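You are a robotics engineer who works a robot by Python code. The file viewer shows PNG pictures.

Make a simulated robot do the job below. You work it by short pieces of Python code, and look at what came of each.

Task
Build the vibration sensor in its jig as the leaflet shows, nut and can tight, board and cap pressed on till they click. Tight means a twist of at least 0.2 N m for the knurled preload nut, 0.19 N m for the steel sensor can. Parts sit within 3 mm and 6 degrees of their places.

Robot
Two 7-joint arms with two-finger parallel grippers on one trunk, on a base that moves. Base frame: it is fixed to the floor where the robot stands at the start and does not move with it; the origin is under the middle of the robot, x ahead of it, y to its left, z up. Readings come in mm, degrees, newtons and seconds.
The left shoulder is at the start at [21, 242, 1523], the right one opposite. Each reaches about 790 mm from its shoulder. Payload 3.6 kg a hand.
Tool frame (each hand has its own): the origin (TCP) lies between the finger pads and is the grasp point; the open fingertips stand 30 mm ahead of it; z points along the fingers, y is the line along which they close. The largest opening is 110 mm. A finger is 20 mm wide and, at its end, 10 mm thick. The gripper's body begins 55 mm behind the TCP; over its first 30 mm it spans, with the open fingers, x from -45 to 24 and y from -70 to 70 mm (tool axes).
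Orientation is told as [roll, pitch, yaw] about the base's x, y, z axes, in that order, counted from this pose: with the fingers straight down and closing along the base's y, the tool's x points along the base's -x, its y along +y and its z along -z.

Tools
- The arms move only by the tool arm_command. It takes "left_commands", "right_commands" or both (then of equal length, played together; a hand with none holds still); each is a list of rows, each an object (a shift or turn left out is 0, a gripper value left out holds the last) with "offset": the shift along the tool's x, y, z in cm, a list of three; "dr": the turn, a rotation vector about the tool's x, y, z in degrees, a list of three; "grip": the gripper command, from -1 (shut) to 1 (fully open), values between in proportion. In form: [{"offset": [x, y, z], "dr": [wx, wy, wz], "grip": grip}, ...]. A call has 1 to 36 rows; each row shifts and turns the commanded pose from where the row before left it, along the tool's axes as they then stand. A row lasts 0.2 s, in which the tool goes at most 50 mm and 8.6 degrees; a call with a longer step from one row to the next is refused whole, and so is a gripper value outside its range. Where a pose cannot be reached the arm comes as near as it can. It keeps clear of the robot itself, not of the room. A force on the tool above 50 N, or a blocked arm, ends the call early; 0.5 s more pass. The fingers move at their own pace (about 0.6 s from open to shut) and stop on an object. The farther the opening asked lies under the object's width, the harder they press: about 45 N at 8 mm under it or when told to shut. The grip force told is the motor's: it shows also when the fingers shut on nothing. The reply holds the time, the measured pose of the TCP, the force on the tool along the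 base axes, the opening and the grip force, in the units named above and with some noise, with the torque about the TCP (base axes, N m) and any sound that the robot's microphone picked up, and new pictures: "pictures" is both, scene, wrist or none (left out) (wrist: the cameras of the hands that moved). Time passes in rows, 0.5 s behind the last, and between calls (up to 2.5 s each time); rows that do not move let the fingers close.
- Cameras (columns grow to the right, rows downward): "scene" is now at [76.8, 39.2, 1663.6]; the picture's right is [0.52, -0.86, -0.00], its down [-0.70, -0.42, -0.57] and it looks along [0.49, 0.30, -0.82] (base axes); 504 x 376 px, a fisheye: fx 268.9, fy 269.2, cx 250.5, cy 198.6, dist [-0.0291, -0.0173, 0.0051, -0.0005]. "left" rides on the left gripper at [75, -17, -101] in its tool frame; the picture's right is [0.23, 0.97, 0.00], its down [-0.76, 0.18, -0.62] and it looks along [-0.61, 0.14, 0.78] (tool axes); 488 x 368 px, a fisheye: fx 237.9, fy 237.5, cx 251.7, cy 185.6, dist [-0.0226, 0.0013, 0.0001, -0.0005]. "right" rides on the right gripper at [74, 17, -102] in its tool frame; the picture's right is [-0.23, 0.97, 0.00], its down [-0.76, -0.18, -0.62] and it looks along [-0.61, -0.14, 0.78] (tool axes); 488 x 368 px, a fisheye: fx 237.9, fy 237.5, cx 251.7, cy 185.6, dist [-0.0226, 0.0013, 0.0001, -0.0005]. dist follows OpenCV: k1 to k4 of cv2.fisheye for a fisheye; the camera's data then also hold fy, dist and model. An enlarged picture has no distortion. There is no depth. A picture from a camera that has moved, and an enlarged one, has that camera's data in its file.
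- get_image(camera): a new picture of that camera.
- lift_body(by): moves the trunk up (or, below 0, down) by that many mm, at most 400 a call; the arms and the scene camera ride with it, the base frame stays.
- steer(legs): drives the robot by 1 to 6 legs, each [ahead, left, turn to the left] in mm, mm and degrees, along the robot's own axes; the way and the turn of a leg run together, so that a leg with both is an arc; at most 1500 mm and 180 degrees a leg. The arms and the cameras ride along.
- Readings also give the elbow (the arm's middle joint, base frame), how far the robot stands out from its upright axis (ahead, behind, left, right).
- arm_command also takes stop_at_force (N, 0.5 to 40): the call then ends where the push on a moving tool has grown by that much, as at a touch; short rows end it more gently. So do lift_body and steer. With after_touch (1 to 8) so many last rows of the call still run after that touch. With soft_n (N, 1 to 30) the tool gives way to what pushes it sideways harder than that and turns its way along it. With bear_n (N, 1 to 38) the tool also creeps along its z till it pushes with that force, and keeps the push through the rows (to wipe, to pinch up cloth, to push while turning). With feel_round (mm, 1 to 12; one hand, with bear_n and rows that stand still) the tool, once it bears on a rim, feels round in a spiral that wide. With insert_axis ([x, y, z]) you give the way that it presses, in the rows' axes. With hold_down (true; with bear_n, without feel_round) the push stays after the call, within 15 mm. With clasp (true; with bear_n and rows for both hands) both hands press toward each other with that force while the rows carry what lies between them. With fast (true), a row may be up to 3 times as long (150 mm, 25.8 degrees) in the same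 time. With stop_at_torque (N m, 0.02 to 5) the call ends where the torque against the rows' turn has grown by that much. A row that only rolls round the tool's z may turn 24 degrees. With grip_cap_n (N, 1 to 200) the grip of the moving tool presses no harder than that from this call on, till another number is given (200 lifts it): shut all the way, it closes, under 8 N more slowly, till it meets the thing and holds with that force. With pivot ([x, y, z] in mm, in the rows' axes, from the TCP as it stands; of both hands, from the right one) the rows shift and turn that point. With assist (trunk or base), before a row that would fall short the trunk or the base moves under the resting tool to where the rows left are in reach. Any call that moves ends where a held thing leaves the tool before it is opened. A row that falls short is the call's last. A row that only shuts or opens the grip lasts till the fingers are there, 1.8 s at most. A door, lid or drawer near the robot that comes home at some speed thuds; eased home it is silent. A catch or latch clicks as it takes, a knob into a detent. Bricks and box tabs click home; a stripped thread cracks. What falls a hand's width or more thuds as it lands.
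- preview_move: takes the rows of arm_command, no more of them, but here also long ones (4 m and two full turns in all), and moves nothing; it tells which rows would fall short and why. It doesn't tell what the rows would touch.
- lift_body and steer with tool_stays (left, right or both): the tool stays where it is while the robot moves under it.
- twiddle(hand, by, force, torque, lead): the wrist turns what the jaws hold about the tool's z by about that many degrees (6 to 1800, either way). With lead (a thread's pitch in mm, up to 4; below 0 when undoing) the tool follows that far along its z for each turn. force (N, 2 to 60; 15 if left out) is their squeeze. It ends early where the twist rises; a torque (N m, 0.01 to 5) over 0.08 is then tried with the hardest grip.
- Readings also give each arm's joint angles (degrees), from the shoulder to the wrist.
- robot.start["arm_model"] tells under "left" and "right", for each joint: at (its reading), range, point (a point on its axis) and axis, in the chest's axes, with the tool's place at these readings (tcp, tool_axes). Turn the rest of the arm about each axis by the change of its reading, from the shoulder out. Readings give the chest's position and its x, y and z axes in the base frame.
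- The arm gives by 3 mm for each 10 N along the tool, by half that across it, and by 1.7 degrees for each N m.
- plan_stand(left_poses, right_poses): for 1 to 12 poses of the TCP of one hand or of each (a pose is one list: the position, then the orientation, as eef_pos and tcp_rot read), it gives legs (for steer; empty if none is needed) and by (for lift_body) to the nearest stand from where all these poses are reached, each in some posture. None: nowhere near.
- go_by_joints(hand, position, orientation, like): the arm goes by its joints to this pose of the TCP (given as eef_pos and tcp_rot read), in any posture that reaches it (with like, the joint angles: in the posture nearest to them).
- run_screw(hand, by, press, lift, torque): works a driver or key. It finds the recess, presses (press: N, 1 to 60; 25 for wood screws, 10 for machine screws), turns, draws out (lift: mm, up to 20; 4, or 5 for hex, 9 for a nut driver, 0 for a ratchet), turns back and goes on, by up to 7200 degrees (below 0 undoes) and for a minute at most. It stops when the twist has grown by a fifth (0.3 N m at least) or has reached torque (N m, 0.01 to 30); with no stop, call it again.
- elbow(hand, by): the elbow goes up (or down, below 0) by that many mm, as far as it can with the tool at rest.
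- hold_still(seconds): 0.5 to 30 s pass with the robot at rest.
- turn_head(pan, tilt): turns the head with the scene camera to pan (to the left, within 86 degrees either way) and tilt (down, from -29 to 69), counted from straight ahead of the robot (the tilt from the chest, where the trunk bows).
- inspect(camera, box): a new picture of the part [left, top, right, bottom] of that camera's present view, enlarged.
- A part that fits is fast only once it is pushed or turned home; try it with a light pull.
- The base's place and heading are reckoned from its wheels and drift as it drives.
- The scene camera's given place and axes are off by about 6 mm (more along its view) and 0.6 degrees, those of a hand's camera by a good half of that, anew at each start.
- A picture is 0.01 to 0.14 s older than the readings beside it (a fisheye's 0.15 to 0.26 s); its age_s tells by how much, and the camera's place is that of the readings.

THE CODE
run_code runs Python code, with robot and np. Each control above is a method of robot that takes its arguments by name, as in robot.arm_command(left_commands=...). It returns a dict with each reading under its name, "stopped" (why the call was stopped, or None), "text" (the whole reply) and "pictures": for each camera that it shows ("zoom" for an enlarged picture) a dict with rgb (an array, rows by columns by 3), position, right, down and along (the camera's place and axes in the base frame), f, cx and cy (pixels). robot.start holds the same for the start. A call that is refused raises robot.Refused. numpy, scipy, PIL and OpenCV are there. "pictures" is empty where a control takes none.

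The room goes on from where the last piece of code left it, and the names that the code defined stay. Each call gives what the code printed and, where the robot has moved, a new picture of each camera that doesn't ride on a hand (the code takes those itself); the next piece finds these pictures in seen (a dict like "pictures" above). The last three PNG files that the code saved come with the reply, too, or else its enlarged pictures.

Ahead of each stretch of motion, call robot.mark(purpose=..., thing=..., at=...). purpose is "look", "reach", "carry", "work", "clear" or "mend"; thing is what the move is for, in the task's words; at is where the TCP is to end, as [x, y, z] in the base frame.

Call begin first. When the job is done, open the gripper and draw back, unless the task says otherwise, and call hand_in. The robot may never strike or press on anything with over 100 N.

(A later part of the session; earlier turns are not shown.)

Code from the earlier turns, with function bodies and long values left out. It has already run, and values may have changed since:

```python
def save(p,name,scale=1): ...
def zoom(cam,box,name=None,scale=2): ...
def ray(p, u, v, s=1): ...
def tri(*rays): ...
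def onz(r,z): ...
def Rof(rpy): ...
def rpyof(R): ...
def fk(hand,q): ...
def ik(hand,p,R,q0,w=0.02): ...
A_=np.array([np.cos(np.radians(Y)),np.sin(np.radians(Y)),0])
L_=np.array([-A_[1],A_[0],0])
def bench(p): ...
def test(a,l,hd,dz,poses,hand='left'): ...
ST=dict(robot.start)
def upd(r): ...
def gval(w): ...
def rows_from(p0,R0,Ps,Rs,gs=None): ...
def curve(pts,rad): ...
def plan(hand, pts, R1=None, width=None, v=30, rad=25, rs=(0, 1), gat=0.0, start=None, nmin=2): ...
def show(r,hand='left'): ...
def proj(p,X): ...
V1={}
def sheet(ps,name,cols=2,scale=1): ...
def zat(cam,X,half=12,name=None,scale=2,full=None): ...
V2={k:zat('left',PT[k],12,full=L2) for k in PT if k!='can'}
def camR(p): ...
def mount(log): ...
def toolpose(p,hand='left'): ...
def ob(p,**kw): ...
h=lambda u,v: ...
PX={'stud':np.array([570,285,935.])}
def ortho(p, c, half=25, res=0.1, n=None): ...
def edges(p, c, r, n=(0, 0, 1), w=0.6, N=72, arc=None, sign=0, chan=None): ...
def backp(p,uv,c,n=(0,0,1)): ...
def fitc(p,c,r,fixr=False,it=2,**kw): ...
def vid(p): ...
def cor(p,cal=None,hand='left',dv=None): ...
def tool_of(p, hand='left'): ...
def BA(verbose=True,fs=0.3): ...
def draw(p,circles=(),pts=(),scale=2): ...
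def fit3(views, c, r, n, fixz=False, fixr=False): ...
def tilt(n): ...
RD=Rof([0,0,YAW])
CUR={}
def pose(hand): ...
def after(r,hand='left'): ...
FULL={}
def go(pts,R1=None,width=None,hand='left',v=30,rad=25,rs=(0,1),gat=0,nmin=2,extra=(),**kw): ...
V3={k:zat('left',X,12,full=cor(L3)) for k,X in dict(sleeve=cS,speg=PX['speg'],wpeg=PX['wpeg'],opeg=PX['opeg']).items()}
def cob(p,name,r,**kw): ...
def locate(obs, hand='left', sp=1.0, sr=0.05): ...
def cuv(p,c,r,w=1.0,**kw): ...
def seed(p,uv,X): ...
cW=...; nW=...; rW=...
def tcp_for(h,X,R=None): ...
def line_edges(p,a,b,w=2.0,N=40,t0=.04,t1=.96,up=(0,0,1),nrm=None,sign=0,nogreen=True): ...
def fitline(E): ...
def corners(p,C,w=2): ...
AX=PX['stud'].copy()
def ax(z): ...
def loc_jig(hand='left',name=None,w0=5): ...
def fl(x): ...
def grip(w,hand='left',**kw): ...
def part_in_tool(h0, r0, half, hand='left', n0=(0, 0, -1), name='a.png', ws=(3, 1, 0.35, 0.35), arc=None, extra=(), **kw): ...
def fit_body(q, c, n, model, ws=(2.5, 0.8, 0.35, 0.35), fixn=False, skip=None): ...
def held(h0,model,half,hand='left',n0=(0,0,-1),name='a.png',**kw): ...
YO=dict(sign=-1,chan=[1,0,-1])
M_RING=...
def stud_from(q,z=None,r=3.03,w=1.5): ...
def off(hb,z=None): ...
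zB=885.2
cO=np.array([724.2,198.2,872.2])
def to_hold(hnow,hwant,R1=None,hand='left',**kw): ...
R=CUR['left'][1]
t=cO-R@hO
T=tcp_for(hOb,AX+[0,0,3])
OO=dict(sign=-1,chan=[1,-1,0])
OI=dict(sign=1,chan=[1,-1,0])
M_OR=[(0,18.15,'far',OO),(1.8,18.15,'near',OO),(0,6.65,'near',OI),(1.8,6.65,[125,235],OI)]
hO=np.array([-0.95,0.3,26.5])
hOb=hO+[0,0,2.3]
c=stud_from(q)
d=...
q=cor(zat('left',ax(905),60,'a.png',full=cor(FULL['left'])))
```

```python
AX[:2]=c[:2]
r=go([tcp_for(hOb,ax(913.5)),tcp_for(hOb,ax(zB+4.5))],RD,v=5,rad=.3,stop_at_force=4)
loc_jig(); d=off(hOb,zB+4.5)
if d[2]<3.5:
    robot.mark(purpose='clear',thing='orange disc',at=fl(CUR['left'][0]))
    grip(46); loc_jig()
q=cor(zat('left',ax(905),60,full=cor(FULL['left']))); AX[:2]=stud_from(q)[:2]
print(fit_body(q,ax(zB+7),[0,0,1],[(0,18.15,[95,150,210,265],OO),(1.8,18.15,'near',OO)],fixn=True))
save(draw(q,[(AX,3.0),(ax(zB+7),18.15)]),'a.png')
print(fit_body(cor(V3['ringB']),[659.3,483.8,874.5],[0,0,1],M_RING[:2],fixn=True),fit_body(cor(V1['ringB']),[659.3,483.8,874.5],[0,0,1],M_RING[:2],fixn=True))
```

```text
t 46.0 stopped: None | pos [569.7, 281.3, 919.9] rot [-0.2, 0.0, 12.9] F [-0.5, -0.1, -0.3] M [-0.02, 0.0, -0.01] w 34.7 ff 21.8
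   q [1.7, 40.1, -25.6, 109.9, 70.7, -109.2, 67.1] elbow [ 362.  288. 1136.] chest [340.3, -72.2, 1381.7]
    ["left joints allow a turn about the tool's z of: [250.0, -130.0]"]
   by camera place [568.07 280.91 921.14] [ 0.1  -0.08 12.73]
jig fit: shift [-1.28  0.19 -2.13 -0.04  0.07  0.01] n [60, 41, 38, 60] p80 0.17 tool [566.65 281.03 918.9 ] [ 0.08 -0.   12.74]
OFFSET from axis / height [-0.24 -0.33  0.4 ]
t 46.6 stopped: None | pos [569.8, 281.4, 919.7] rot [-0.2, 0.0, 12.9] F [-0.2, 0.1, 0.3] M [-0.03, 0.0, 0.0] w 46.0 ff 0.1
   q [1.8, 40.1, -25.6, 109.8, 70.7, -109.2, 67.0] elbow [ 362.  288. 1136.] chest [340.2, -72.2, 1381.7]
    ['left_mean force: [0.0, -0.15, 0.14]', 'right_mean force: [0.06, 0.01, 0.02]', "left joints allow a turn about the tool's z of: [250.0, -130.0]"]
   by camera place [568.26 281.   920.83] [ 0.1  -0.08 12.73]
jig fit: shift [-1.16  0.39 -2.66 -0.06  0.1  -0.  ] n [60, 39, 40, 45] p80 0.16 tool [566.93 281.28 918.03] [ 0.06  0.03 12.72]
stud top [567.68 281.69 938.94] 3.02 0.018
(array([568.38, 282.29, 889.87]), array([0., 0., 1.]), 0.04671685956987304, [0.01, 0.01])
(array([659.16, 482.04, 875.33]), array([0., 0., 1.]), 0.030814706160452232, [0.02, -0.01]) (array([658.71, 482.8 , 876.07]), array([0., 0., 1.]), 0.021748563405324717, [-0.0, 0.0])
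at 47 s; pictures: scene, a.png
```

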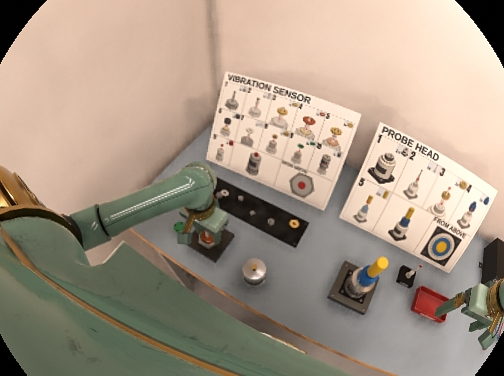

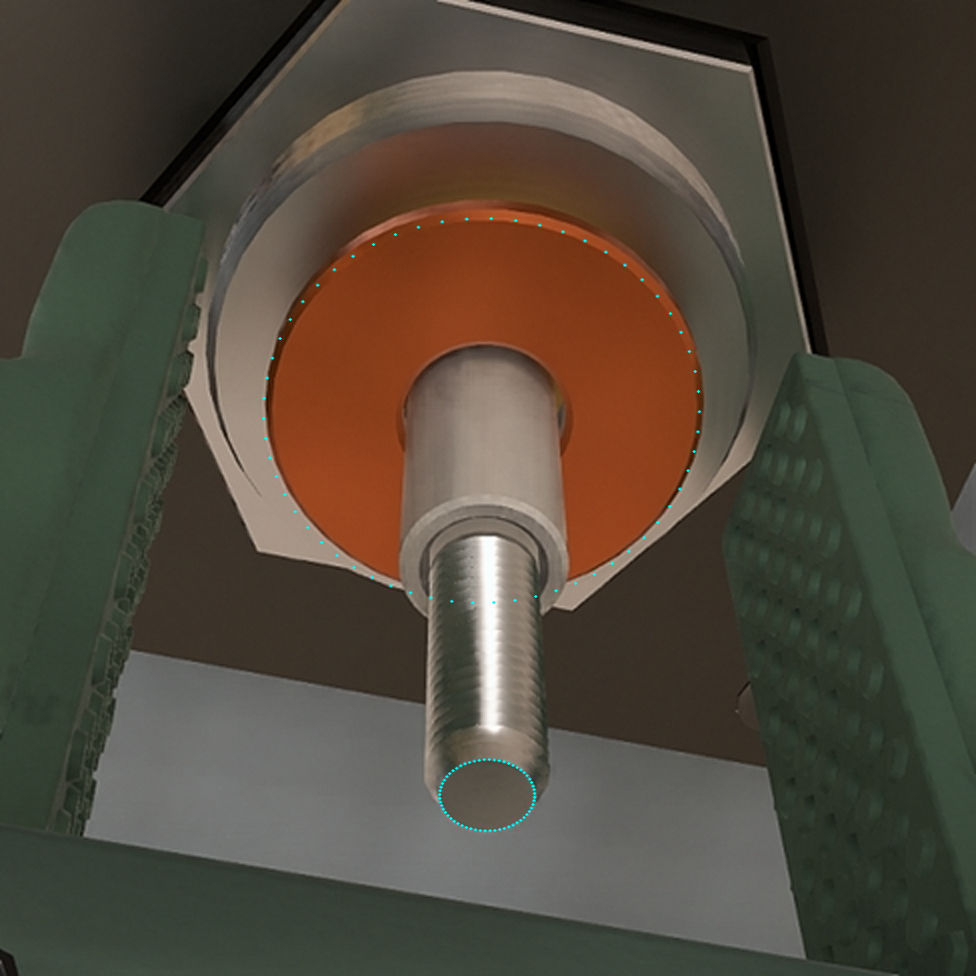

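```python
cB=np.array([659.3,483.0,874.8]); gB=tcp_for([0,0,24],cB)
t=CUR['left'][0]; top=np.array([t[0],t[1],980])
robot.mark(purpose='reach',thing='second brass-coloured ring',at=fl(gB))
r=go([top,700*A_+215*L_+[0,0,968],gB+[0,0,45],gB+[0,0,13]],RD,v=36,rad=30)
hB,nB=held([0,0,37],M_RING[:2],46,fixn=True,ws=(5,1,.35,.35))
```

```text
t 50.0 stopped: None | pos [660.3, 482.7, 912.1] rot [-0.1, 0.1, 13.1] F [-0.2, 0.2, -0.4] M [0.0, 0.0, 0.0] w 46.0 ff 0.2
   q [28.1, 37.8, -18.7, 59.2, 72.0, -97.7, 24.4] elbow [ 472.  282. 1170.] chest [340.2, -72.1, 1382.0]
    ["left joints allow a turn about the tool's z of: [200.0, -210.0]"]
   by camera place [659.4  483.   911.74] [-0.04  0.11 13.06]
part in tool [ 0.91 -1.11 35.99] lean deg [ 0. -0.] err 0.022 [0.01, 0.0] world [658.7  481.68 875.75]
at 50 s; pictures: scene, a.png
```

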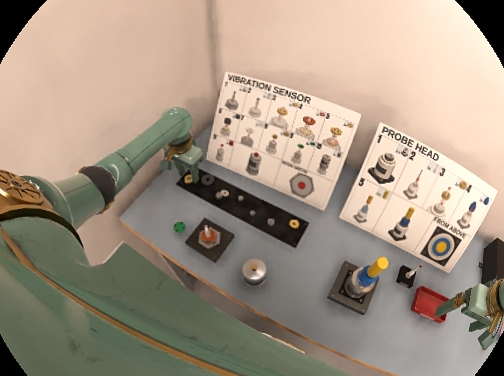

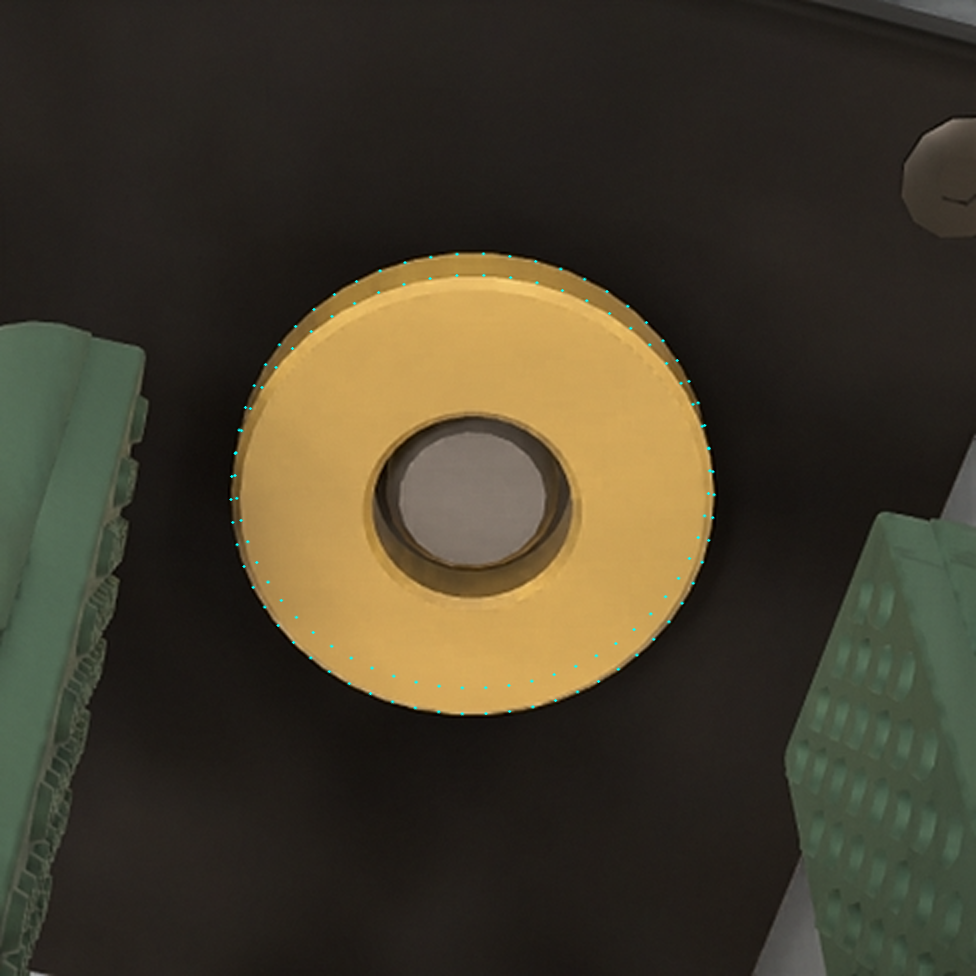

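```python
to_hold(hB,[0,0,26],v=6)
hB,nB=held([0,0,26],M_RING[:2],46,fixn=True,name=None)
assert abs(hB[1])<1.3 and 23<hB[2]<27.3
grip(0,grip_cap_n=25)
hB,nB=held(hB,M_RING[:2]+M_RING[4:],46,name='b.png')
assert 29<ST['left_grip_width']<32
R=CUR['left'][1]; t=cB-R@hB; CUR['left']=(t,R)
hBb=hB+[0,0,4]; T=tcp_for(hBb,AX+[0,0,4])
robot.mark(purpose='carry',thing='second brass-coloured ring',at=fl(tcp_for(hBb,ax(892))))
r=go([t+[0,0,55],690*A_+190*L_+[0,0,985],T+[0,0,14],T],RD,rad=35,v=36)
loc_jig()
hB,nB=held(hB,M_RING,46); hBb=hB+[0,0,4]; d=off(hBb,AX[2])
```

```text
t 50.8 stopped: None | pos [659.2, 482.8, 903.7] rot [-0.1, 0.1, 13.0] F [-0.3, -0.7, -0.6] M [0.0, -0.03, 0.02] w 46.0 ff 0.1
   q [28.0, 37.1, -19.0, 57.7, 71.0, -95.8, 23.1] elbow [ 472.  276. 1169.] chest [340.2, -72.1, 1382.0]
    ["left joints allow a turn about the tool's z of: [190.0, -210.0]"]
   by camera place [658.83 482.27 902.62] [-0.11  0.19 13.  ]
part in tool [-0.01  0.18 26.42] lean deg [0. 0.] err 0.026 [0.0, 0.0] world [658.72 482.38 876.21]
t 52.1 stopped: None | pos [659.8, 481.9, 903.2] rot [-0.1, 0.2, 13.0] F [1.1, -0.6, 1.8] M [0.01, 0.02, -0.02] w 30.7 ff 26.9
   q [28.1, 37.0, -19.1, 57.5, 70.9, -95.8, 23.1] elbow [ 472.  276. 1169.] chest [340.2, -72.2, 1382.0]
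    ['left_mean force: [0.08, 0.14, 0.29]', 'right_mean force: [-0.17, 0.2, 0.14]', "left joints allow a turn about the tool's z of: [190.0, -210.0]"]
   by camera place [660.04 481.03 903.29] [-0.14  0.13 13.  ]
part in tool [ 0.5   0.02 25.55] lean deg [-0.51  0.33] err 0.035 [-0.04, 0.07, -0.02, 0.03] world [659.51 480.86 877.74]
t 55.2 stopped: None | pos [567.1, 281.2, 975.1] rot [-0.3, -0.4, 12.6] F [-0.1, 0.2, 0.0] M [0.02, -0.01, 0.04] w 30.7 ff 26.4
   q [3.3, 43.9, -23.2, 118.9, 81.8, -120.0, 76.6] elbow [ 368.  307. 1150.] chest [340.2, -72.3, 1382.0]
    ["left joints allow a turn about the tool's z of: [250.0, -120.0]"]
   by camera place [565.94 281.22 976.01] [-0.09 -0.25 12.54]
jig fit: shift [-0.66 -0.93 -1.89 -0.03 -0.05 -0.09] n [60, 48, 31, 60] p80 0.16 tool [565.43 280.13 974.17] [-0.12 -0.3  12.45]
part in tool [ 0.6  -0.01 25.36] lean deg [-0.75  0.39] err 0.054 [-0.01, 0.04, 0.05, -0.07, -0.03, 0.05] world [564.99 279.97 948.8 ]
OFFSET from axis / height [-2.67 -1.73  5.87]
at 55 s; pictures: scene, b.png, a.png
```

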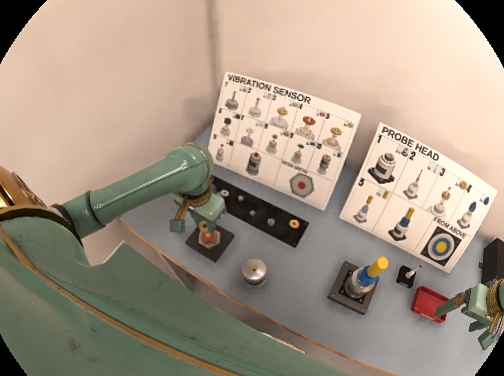

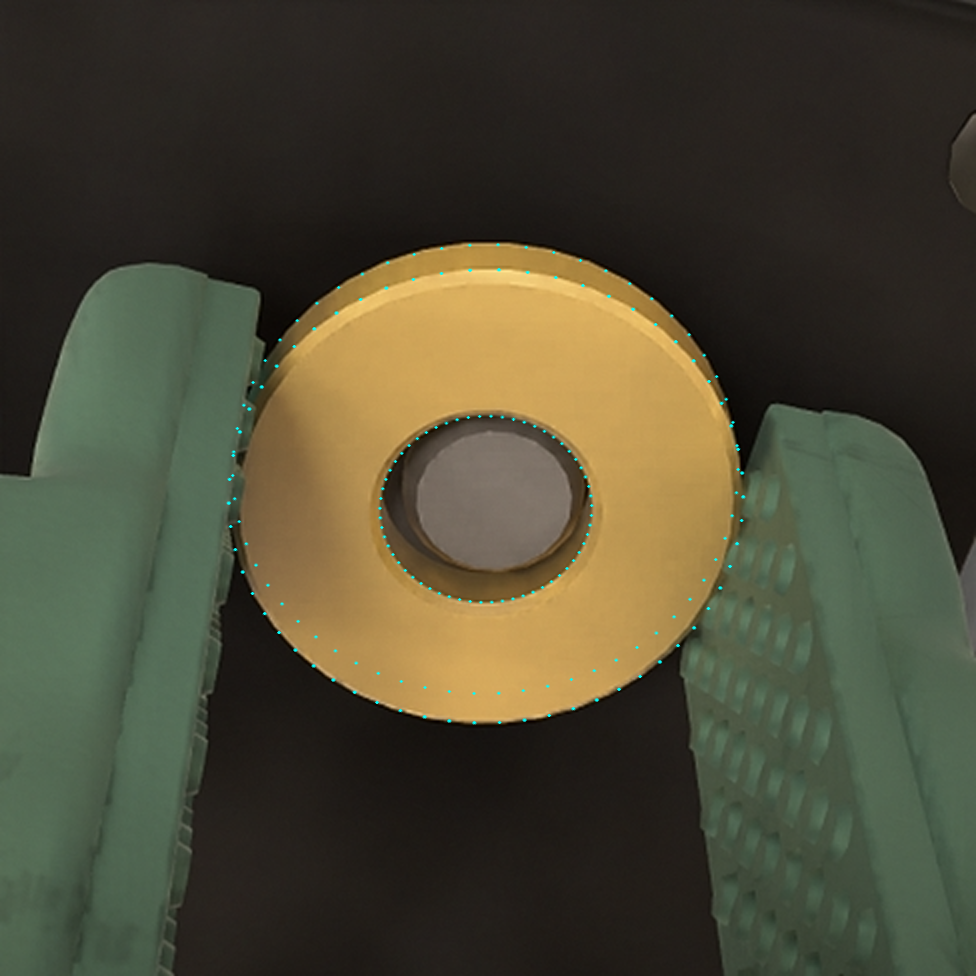

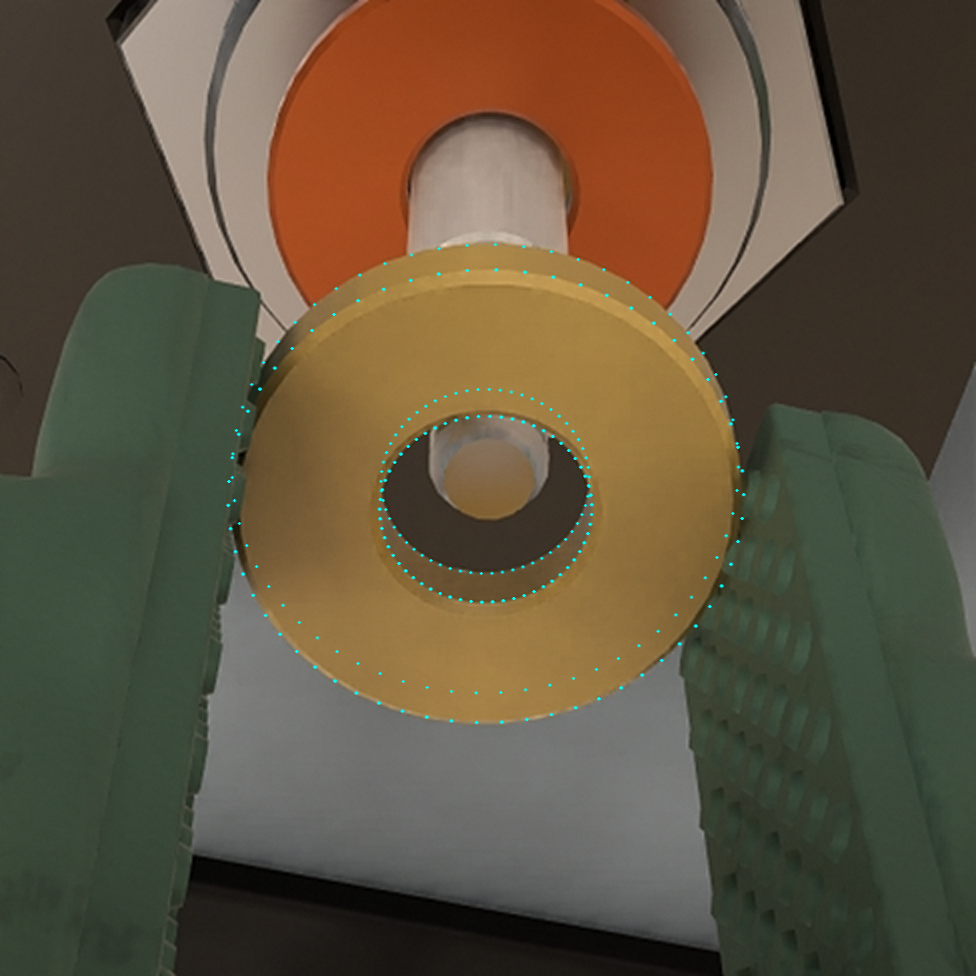

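```python
hB=np.array([0.35,0.05,25.8]); hBb=hB+[0,0,4]
r=go([tcp_for(hBb,ax(AX[2]+1.5)),tcp_for(hBb,ax(919.5))],RD,v=8,rad=2)
loc_jig(); d=off(hBb,914.5)
assert np.hypot(*d[:2])<1.6 and d[2]>-0.5
r=go([tcp_for(hBb,ax(min(915,913.5+d[2]))),tcp_for(hBb,ax(893))],RD,v=5,rad=.5,stop_at_force=4)
loc_jig(); d=off(hBb,891.6)
if d[2]<4:
    robot.mark(purpose='clear',thing='second brass-coloured ring',at=fl(CUR['left'][0]))
    grip(52); loc_jig()
q=cor(zat('left',ax(905),60,full=cor(FULL['left']))); AX[:2]=stud_from(q)[:2]
save(draw(q,[(AX,3.0),(ax(895.7),16.13)]),'a.png')
```

```text
t 56.6 stopped: None | pos [569.2, 282.4, 949.4] rot [0.0, 0.0, 12.8] F [-0.9, 0.3, 0.1] M [0.05, -0.01, 0.01] w 30.7 ff 26.4
   q [2.5, 41.7, -23.9, 114.6, 76.5, -115.8, 72.1] elbow [ 366.  294. 1138.] chest [340.2, -72.2, 1382.0]
    ["left joints allow a turn about the tool's z of: [250.0, -130.0]"]
   by camera place [567.88 281.96 951.8 ] [ 0.12 -0.05 12.76]
jig fit: shift [ 0.38  0.78 -2.62  0.    0.03 -0.05] n [60, 47, 28, 60] p80 0.14 tool [568.24 282.69 949.15] [ 0.13 -0.02 12.71]
OFFSET from axis / height [0.2  1.04 4.85]
t 58.9 stopped: stopped in row 9 (left hand): the force on the tool changed by as much as was asked; the commanded pose now lies on the row's line, as far along as the tool got | pos [568.9, 281.4, 926.9] rot [0.0, 0.0, 12.8] F [-0.5, 1.4, 0.9] M [-0.01, 0.03, -0.01] w 30.7 ff 26.5
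   q [1.7, 39.9, -24.8, 110.8, 71.8, -111.2, 68.0] elbow [ 361.  285. 1132.] chest [340.0, -72.3, 1382.0]
    ["left joints allow a turn about the tool's z of: [250.0, -130.0]", "stopped in row 9 (left hand): the force on the tool changed by as much as was asked; the commanded pose now lies on the row's line, as far along as the tool got"]
   by camera place [568.49 280.84 927.4 ] [ 0.14 -0.12 12.77]
jig fit: shift [-0.67  0.3  -1.99 -0.03  0.15 -0.07] n [60, 44, 31, 60] p80 0.15 tool [567.58 281.   925.21] [ 0.14  0.04 12.7 ]
OFFSET from axis / height [-0.49 -0.65  3.81]
t 59.5 stopped: None | pos [569.1, 281.4, 926.5] rot [0.0, 0.0, 12.8] F [0.2, 0.3, 0.5] M [-0.02, 0.03, -0.01] w 52.1 ff 0.0
   q [1.8, 39.8, -24.8, 110.7, 71.7, -111.2, 67.9] elbow [ 362.  288. 1136.] chest [340.2, -72.2, 1382.0]
    ['left_mean force: [-0.07, -0.08, 0.14]', 'right_mean force: [0.01, -0.36, 0.28]', "left joints allow a turn about the tool's z of: [250.0, -130.0]"]
   by camera place [568.74 280.94 926.96] [ 0.15 -0.09 12.77]
jig fit: shift [-0.66  0.31 -2.   -0.05  0.16 -0.05] n [60, 38, 45, 44] p80 0.14 tool [567.81 281.1  924.75] [ 0.13  0.08 12.72]
stud top [567.66 281.71 938.94] 3.02 0.022
at 59 s; pictures: scene, a.png
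```

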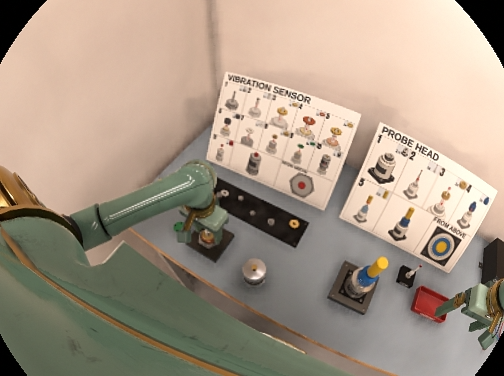

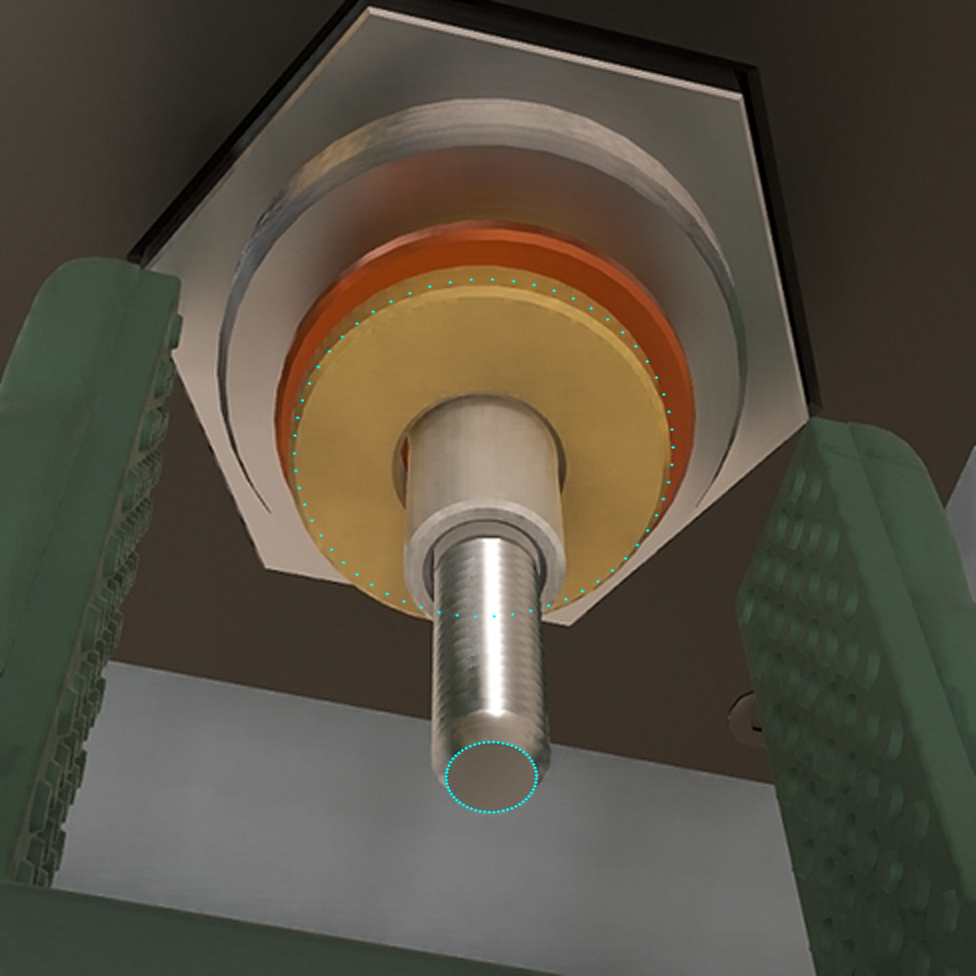

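```python
cM=PX['mass'].copy(); gM=tcp_for([0,0,17],cM)
t=CUR['left'][0]; top=np.array([t[0],t[1],982])
robot.mark(purpose='reach',thing='dark mass',at=fl(gM))
r=go([top,705*A_+205*L_+[0,0,976],gM+[0,0,52],gM+[0,0,20]],RD,v=36,rad=30)
DK=dict(sign=-1)
M_MASS=[(0,20.2,'far',DK),(0,20.2,'near',DK),(0,6.7,'all',None)]
hM,nM=held([0,0,37],M_MASS[:2],52,fixn=True,ws=(4,1,.35,.35))
```

```text
t 62.3 stopped: None | pos [694.9, 433.9, 920.5] rot [-0.2, 0.1, 13.2] F [0.9, 0.2, 0.2] M [0.01, 0.03, 0.01] w 52.1 ff 0.0
   q [30.9, 33.5, -22.6, 62.2, 71.2, -101.5, 33.4] elbow [ 489.  258. 1163.] chest [340.3, -72.1, 1382.2]
    ["left joints allow a turn about the tool's z of: [200.0, -210.0]"]
   by camera place [694.42 433.71 919.53] [-0.2   0.16 13.16]
part in tool [ 0.97 -0.74 37.45] lean deg [ 0. -0.] err 0.023 [0.0, 0.0] world [693.57 432.62 882.08]
at 62 s; pictures: scene, a.png
```

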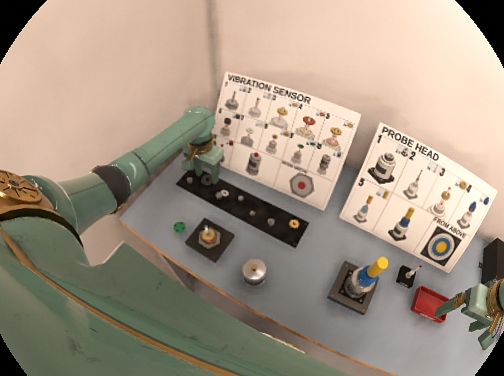

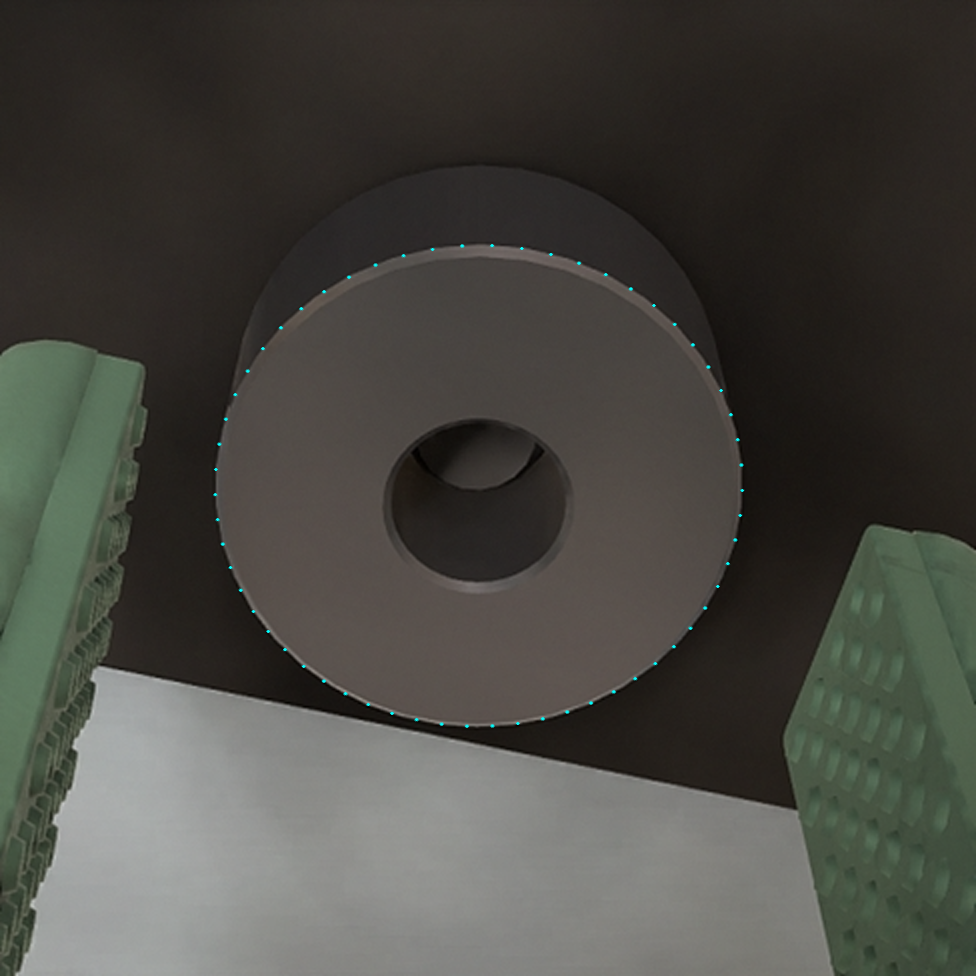

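```python
t,R=tool_of(FULL['left']); c=t+R@hM; q=cor(zat('left',c,52,full=cor(FULL['left'])))
best=[]
for L in (14,15,16,17,18,19):
    e=fitc(q,c-[0,0,L],20.2,fixr=True,w=1.5,arc=[150,260],sign=-1,chan=[-1,0,2])[0]-(c-[0,0,L]); best.append((np.hypot(*e[:2]),L)); print(L,e)
LM=min(best)[1]
to_hold(hM,[0,0,17.5],v=8)
hM,nM=held([0,0,17.5],M_MASS[:2],56,fixn=True,name=None)
assert abs(hM[1])<1.5
grip(0,grip_cap_n=35)
hM,nM=held(hM,M_MASS,56,name='b.png',ws=(1,.6,.35,.35))
assert 36<ST['left_grip_width']<41
R=CUR['left'][1]; t=cM-R@hM; CUR['left']=(t,R)
hMb=hM+[0,0,LM+.5]; T=tcp_for(hMb,AX+[1.5,0.5,5])
robot.mark(purpose='carry',thing='dark mass',at=fl(tcp_for(hMb,ax(897.7))))
r=go([t+[0,0,65],690*A_+190*L_+[0,0,T[2]+14],T+[0,0,14],T],RD,rad=35,v=36)
loc_jig()
hM2,nM=held(hM,[(0,20.2,'far',None),(0,20.2,'near',None),(LM,20.2,'near',None),(0,6.7,'all',None)],56,ws=(.6,.5,.35,.35)); d=off(hMb,AX[2])
```

```text
14 [-0.79 -0.36  0.  ]
15 [-0.5  -0.21  0.  ]
16 [-0.23 -0.07  0.  ]
17 [0.04 0.07 0.  ]
18 [0.31 0.23 0.  ]
19 [0.58 0.35 0.  ]
t 63.5 stopped: None | pos [694.0, 433.5, 899.3] rot [0.0, -0.2, 12.7] F [0.1, 0.0, -0.4] M [-0.01, -0.02, 0.02] w 52.1 ff 0.1
   q [30.8, 32.3, -23.5, 58.7, 68.2, -96.6, 29.8] elbow [ 490.  252. 1159.] chest [340.3, -72.2, 1382.2]
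    ["left joints allow a turn about the tool's z of: [200.0, -200.0]"]
   by camera place [693.75 432.14 899.91] [ 0.21 -0.19 12.65]
part in tool [-0.52 -0.42 17.19] lean deg [0. 0.] err 0.021 [-0.0, 0.0] world [694.39 431.92 882.72]
t 64.4 stopped: None | pos [694.5, 433.5, 898.9] rot [-0.1, -0.3, 12.7] F [1.6, -1.3, 0.0] M [0.01, 0.0, -0.01] w 39.8 ff 31.8
   q [30.9, 32.2, -23.5, 58.5, 68.2, -96.4, 29.6] elbow [ 488.  253. 1159.] chest [340.5, -72.2, 1382.2]
    ['left_mean force: [0.87, -0.3, -0.02]', 'right_mean force: [-0.02, -0.13, -0.08]', "left joints allow a turn about the tool's z of: [200.0, -200.0]"]
   by camera place [694.26 432.09 899.43] [ 0.11 -0.23 12.65]
part in tool [ 0.06  0.16 16.1 ] lean deg [-0.14  0.2 ] err 0.022 [-0.0, -0.01, 0.01] world [694.22 432.28 883.33]
t 67.2 stopped: None | pos [569.4, 282.9, 979.0] rot [-0.1, 0.1, 12.9] F [0.0, -0.4, -3.8] M [0.01, 0.0, -0.01] w 39.8 ff 32.5
   q [4.4, 44.2, -23.5, 118.9, 83.4, -121.3, 78.0] elbow [ 373.  307. 1152.] chest [341.6, -72.3, 1382.8]
    ["left joints allow a turn about the tool's z of: [250.0, -120.0]"]
   by camera place [568.57 281.88 980.22] [-0.03  0.13 12.71]
jig fit: shift [-0.22  0.16  0.85  0.01  0.01 -0.01] n [60, 48, 30, 60] p80 0.14 tool [568.34 282.04 981.08] [-0.02  0.13 12.7 ]
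part in tool [-0.02  0.18 16.16] lean deg [-0.2   0.22] err 0.023 [-0.03, -0.0, -0.0, 0.02] world [568.28 282.21 964.92]
OFFSET from axis / height [0.51 0.44 8.53]
at 67 s; pictures: scene, b.png, a.png
```

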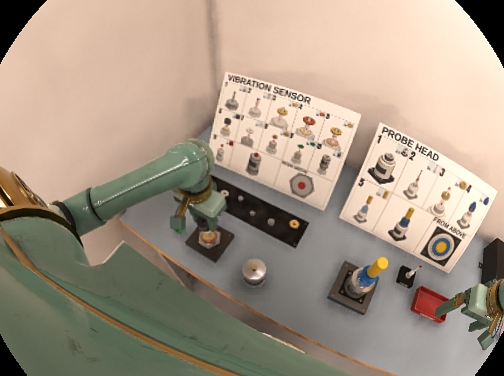

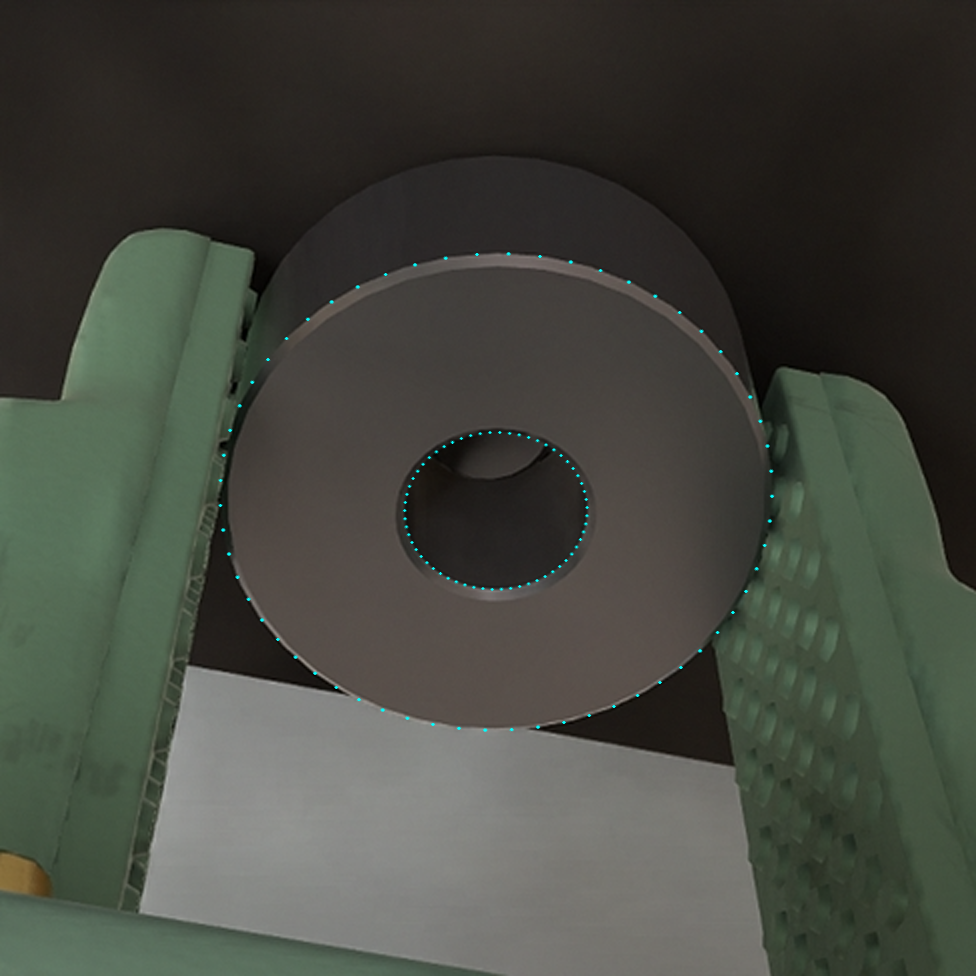

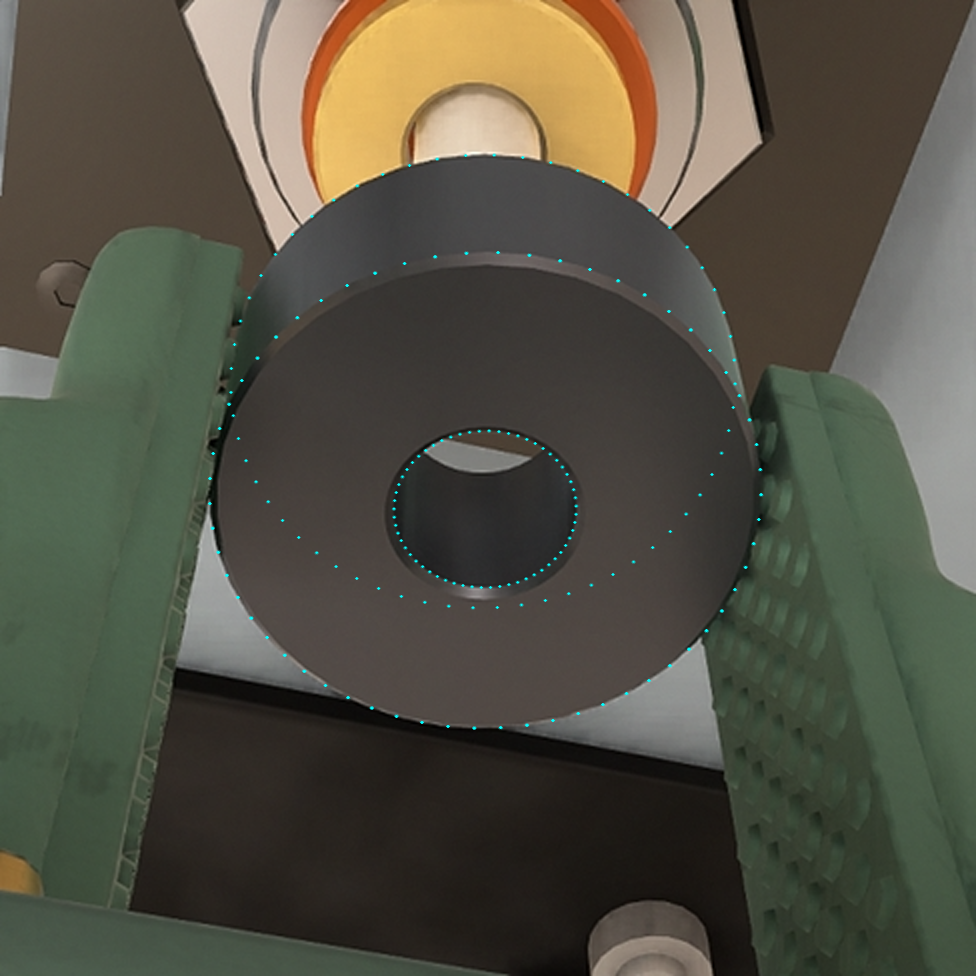

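```python
r=go([tcp_for(hMb,ax(919.5))],RD,v=10)
loc_jig(); d=off(hMb,914.5)
assert np.hypot(*d[:2])<1.8 and d[2]>-0.5
r=go([tcp_for(hMb,ax(min(915,913.5+d[2]))),tcp_for(hMb,ax(896))],RD,v=5,rad=.5,stop_at_force=6)
loc_jig(); d=off(hMb,897.7)
if d[2]<2:
    robot.mark(purpose='clear',thing='dark mass',at=fl(CUR['left'][0]))
    grip(50); loc_jig()
q=cor(zat('left',ax(915),60,full=cor(FULL['left']))); AX[:2]=stud_from(q)[:2]
print(fit_body(q,ax(915.2),[0,0,1],[(0,20.2,'far',{}),(0,20.2,'near',None),(0,6.7,'near',None)],ws=(.9,.6,.35,.35)))
save(draw(q,[(AX,3.0),(ax(915.2),20.2)]),'a.png')
for i in range(2):
    cW,rW,nW,e=fit3([(cor(V['washer']),edges(cor(V['washer']),cW,rW,nW,w=.5)) for V in(V1,V2,V3)],cW,rW,nW); print('washer',cW,rW,tilt(nW),e)
save(draw(cor(V3['washer']),[(cW,rW,nW),(cW-1*nW,rW,nW,(255,0,0)),(cW,4.4,nW)]),'b.png')
```

```text
t 68.5 stopped: None | pos [569.0, 281.7, 953.2] rot [0.0, 0.0, 12.7] F [-0.5, 0.5, -3.3] M [-0.02, -0.02, 0.01] w 39.8 ff 31.6
   q [2.6, 41.9, -24.0, 114.8, 77.0, -115.9, 72.3] elbow [ 367.  298. 1142.] chest [341.6, -72.3, 1382.8]
    ["left joints allow a turn about the tool's z of: [250.0, -130.0]"]
   by camera place [568.77 281.98 951.63] [-0.07  0.04 12.65]
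jig fit: shift [-1.26 -0.59  0.08  0.01 -0.04  0.01] n [60, 42, 26, 60] p80 0.13 tool [567.58 281.42 951.76] [-0.06 -0.   12.66]
OFFSET from axis / height [-0.17 -0.19  3.66]
t 70.6 stopped: stopped in row 7 (left hand): the force on the tool changed by as much as was asked; the commanded pose now lies on the row's line, as far along as the tool got | pos [568.8, 282.6, 932.7] rot [-0.1, 0.1, 13.3] F [-0.5, -1.0, -1.8] M [-0.01, 0.01, 0.0] w 39.8 ff 32.1
   q [1.5, 39.7, -23.6, 111.7, 72.9, -113.1, 69.1] elbow [ 362.  285. 1136.] chest [341.3, -72.5, 1382.7]
    ["left joints allow a turn about the tool's z of: [250.0, -130.0]", "stopped in row 7 (left hand): the force on the tool changed by as much as was asked; the commanded pose now lies on the row's line, as far along as the tool got"]
   by camera place [568.47 281.28 933.32] [ 0.04  0.07 13.17]
jig fit: shift [-0.8   0.71 -1.32 -0.05  0.07  0.  ] n [60, 41, 27, 60] p80 0.15 tool [567.54 281.9  931.89] [ 0.01  0.15 13.17]
OFFSET from axis / height [-0.31  0.31  0.59]
t 71.2 stopped: None | pos [569.2, 282.6, 932.4] rot [-0.1, 0.1, 13.3] F [-0.1, 0.6, 0.2] M [-0.01, 0.0, -0.02] w 50.4 ff 0.1
   q [1.6, 39.6, -23.6, 111.6, 72.9, -113.1, 69.0] elbow [ 362.  290. 1133.] chest [341.4, -72.5, 1382.7]
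    ['left_mean force: [-0.26, -0.05, -0.87]', 'right_mean force: [-0.18, 0.17, 0.14]', "left joints allow a turn about the tool's z of: [250.0, -130.0]"]
   by camera place [568.85 281.26 933.1 ] [ 0.03  0.09 13.17]
jig fit: shift [-0.83  0.83 -1.29 -0.04  0.02  0.02] n [60, 38, 42, 47] p80 0.18 tool [567.97 282.04 931.76] [-0.    0.11 13.2 ]
stud top [567.74 281.9  938.94] 3.03 0.02
(array([568.58, 282.33, 913.91]), array([ 0.01, -0.03,  1.  ]), 0.0903773437379729, [0.0, -0.01, -0.0])
washer [702.3  364.59 867.98] 11.978750874856742 (21.5, -22.5) 0.06031167236011559
washer [702.3  364.58 868.  ] 11.992868223522345 (21.6, -22.4) 0.056578043771555286
at 71 s; pictures: scene, a.png, b.png
```

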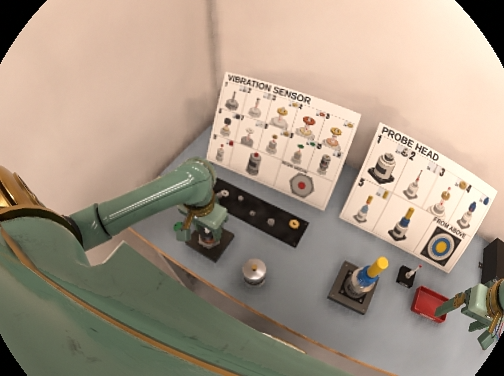

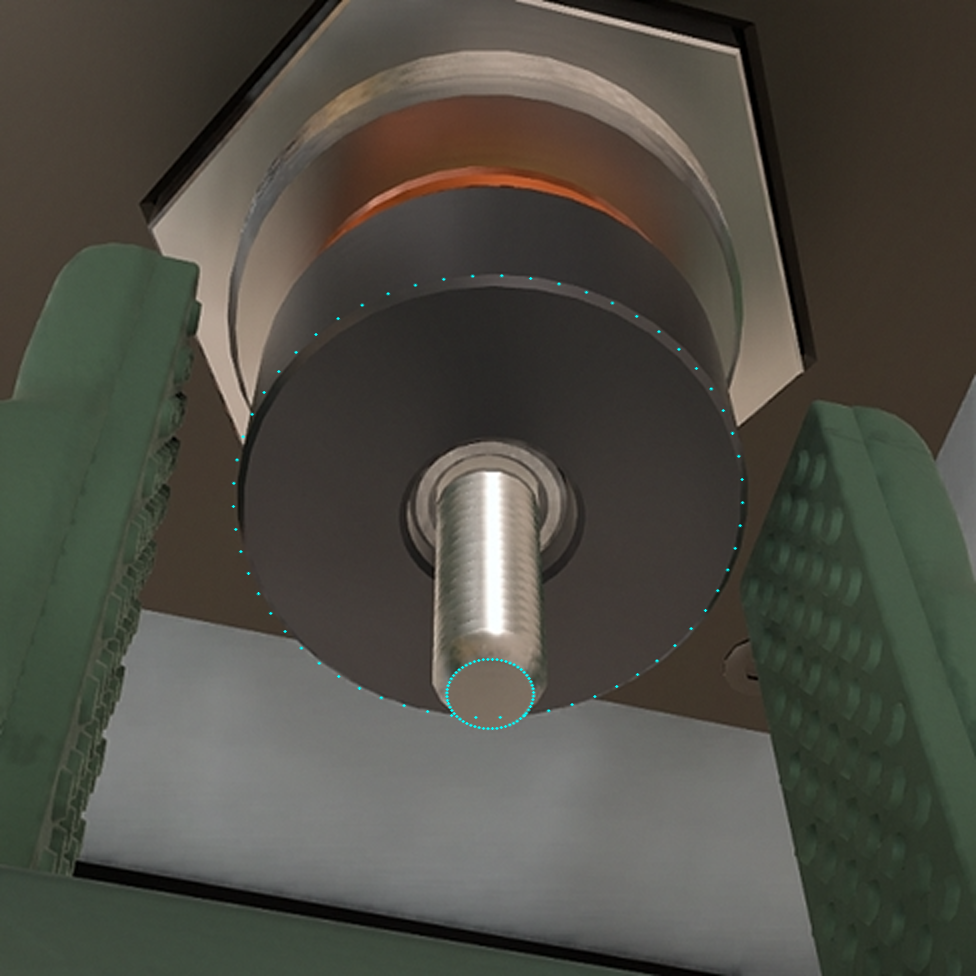

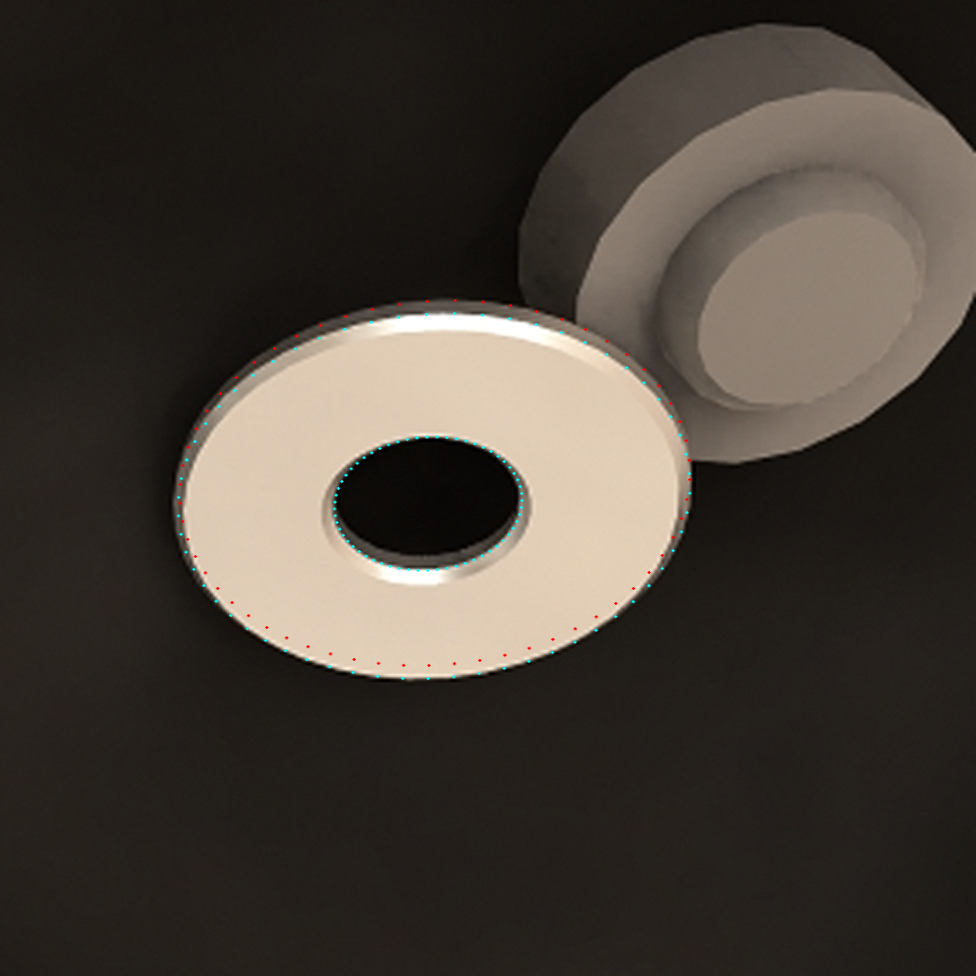

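```python
RW=Rof([0,14,-22.4]); hWw=np.array([-2.5,0,27.3]); gW=tcp_for(hWw,cW,RW); hov=gW-12*RW[:,2]
t=CUR['left'][0]; top=np.array([t[0],t[1],982])
robot.mark(purpose='reach',thing='washer',at=fl(gW))
r=go([top,top+[55,35,0],hov-35*RW[:,2],hov],RW,width=35,gat=.4,v=36,rad=22,rs=(.25,.95))
M_W=[(0,12.05,'far',DK),(0,12.05,'near',DK),(0,4.4,'near',dict(sign=1))]
t,R=tool_of(FULL['left'])
hW,nWt=held(hWw+[0,0,12],M_W,40,n0=R.T@nW,ws=(4,1,.35,.35)); print(tilt(R@nWt))
```

```text
t 73.8 stopped: None | pos [708.8, 361.3, 908.6] rot [0.1, 14.0, -22.4] F [0.0, -0.2, -0.4] M [-0.01, 0.02, 0.02] w 35.3 ff 0.1
   q [38.7, 24.1, -35.3, 55.1, 70.5, -113.8, 14.3] elbow [ 528.  209. 1163.] chest [341.4, -72.5, 1383.0]
    ["left joints allow a turn about the tool's z of: [190.0, -210.0]"]
   by camera place [709.16 360.57 907.71] [  0.1   13.84 -22.43]
part in tool [-1.13 -0.84 40.74] lean deg [-7.94  0.52] err 0.049 [-0.03, -0.01, 0.07] world [700.87 363.15 867.89]
(21.8, -21.3)
at 74 s; pictures: scene, a.png
```

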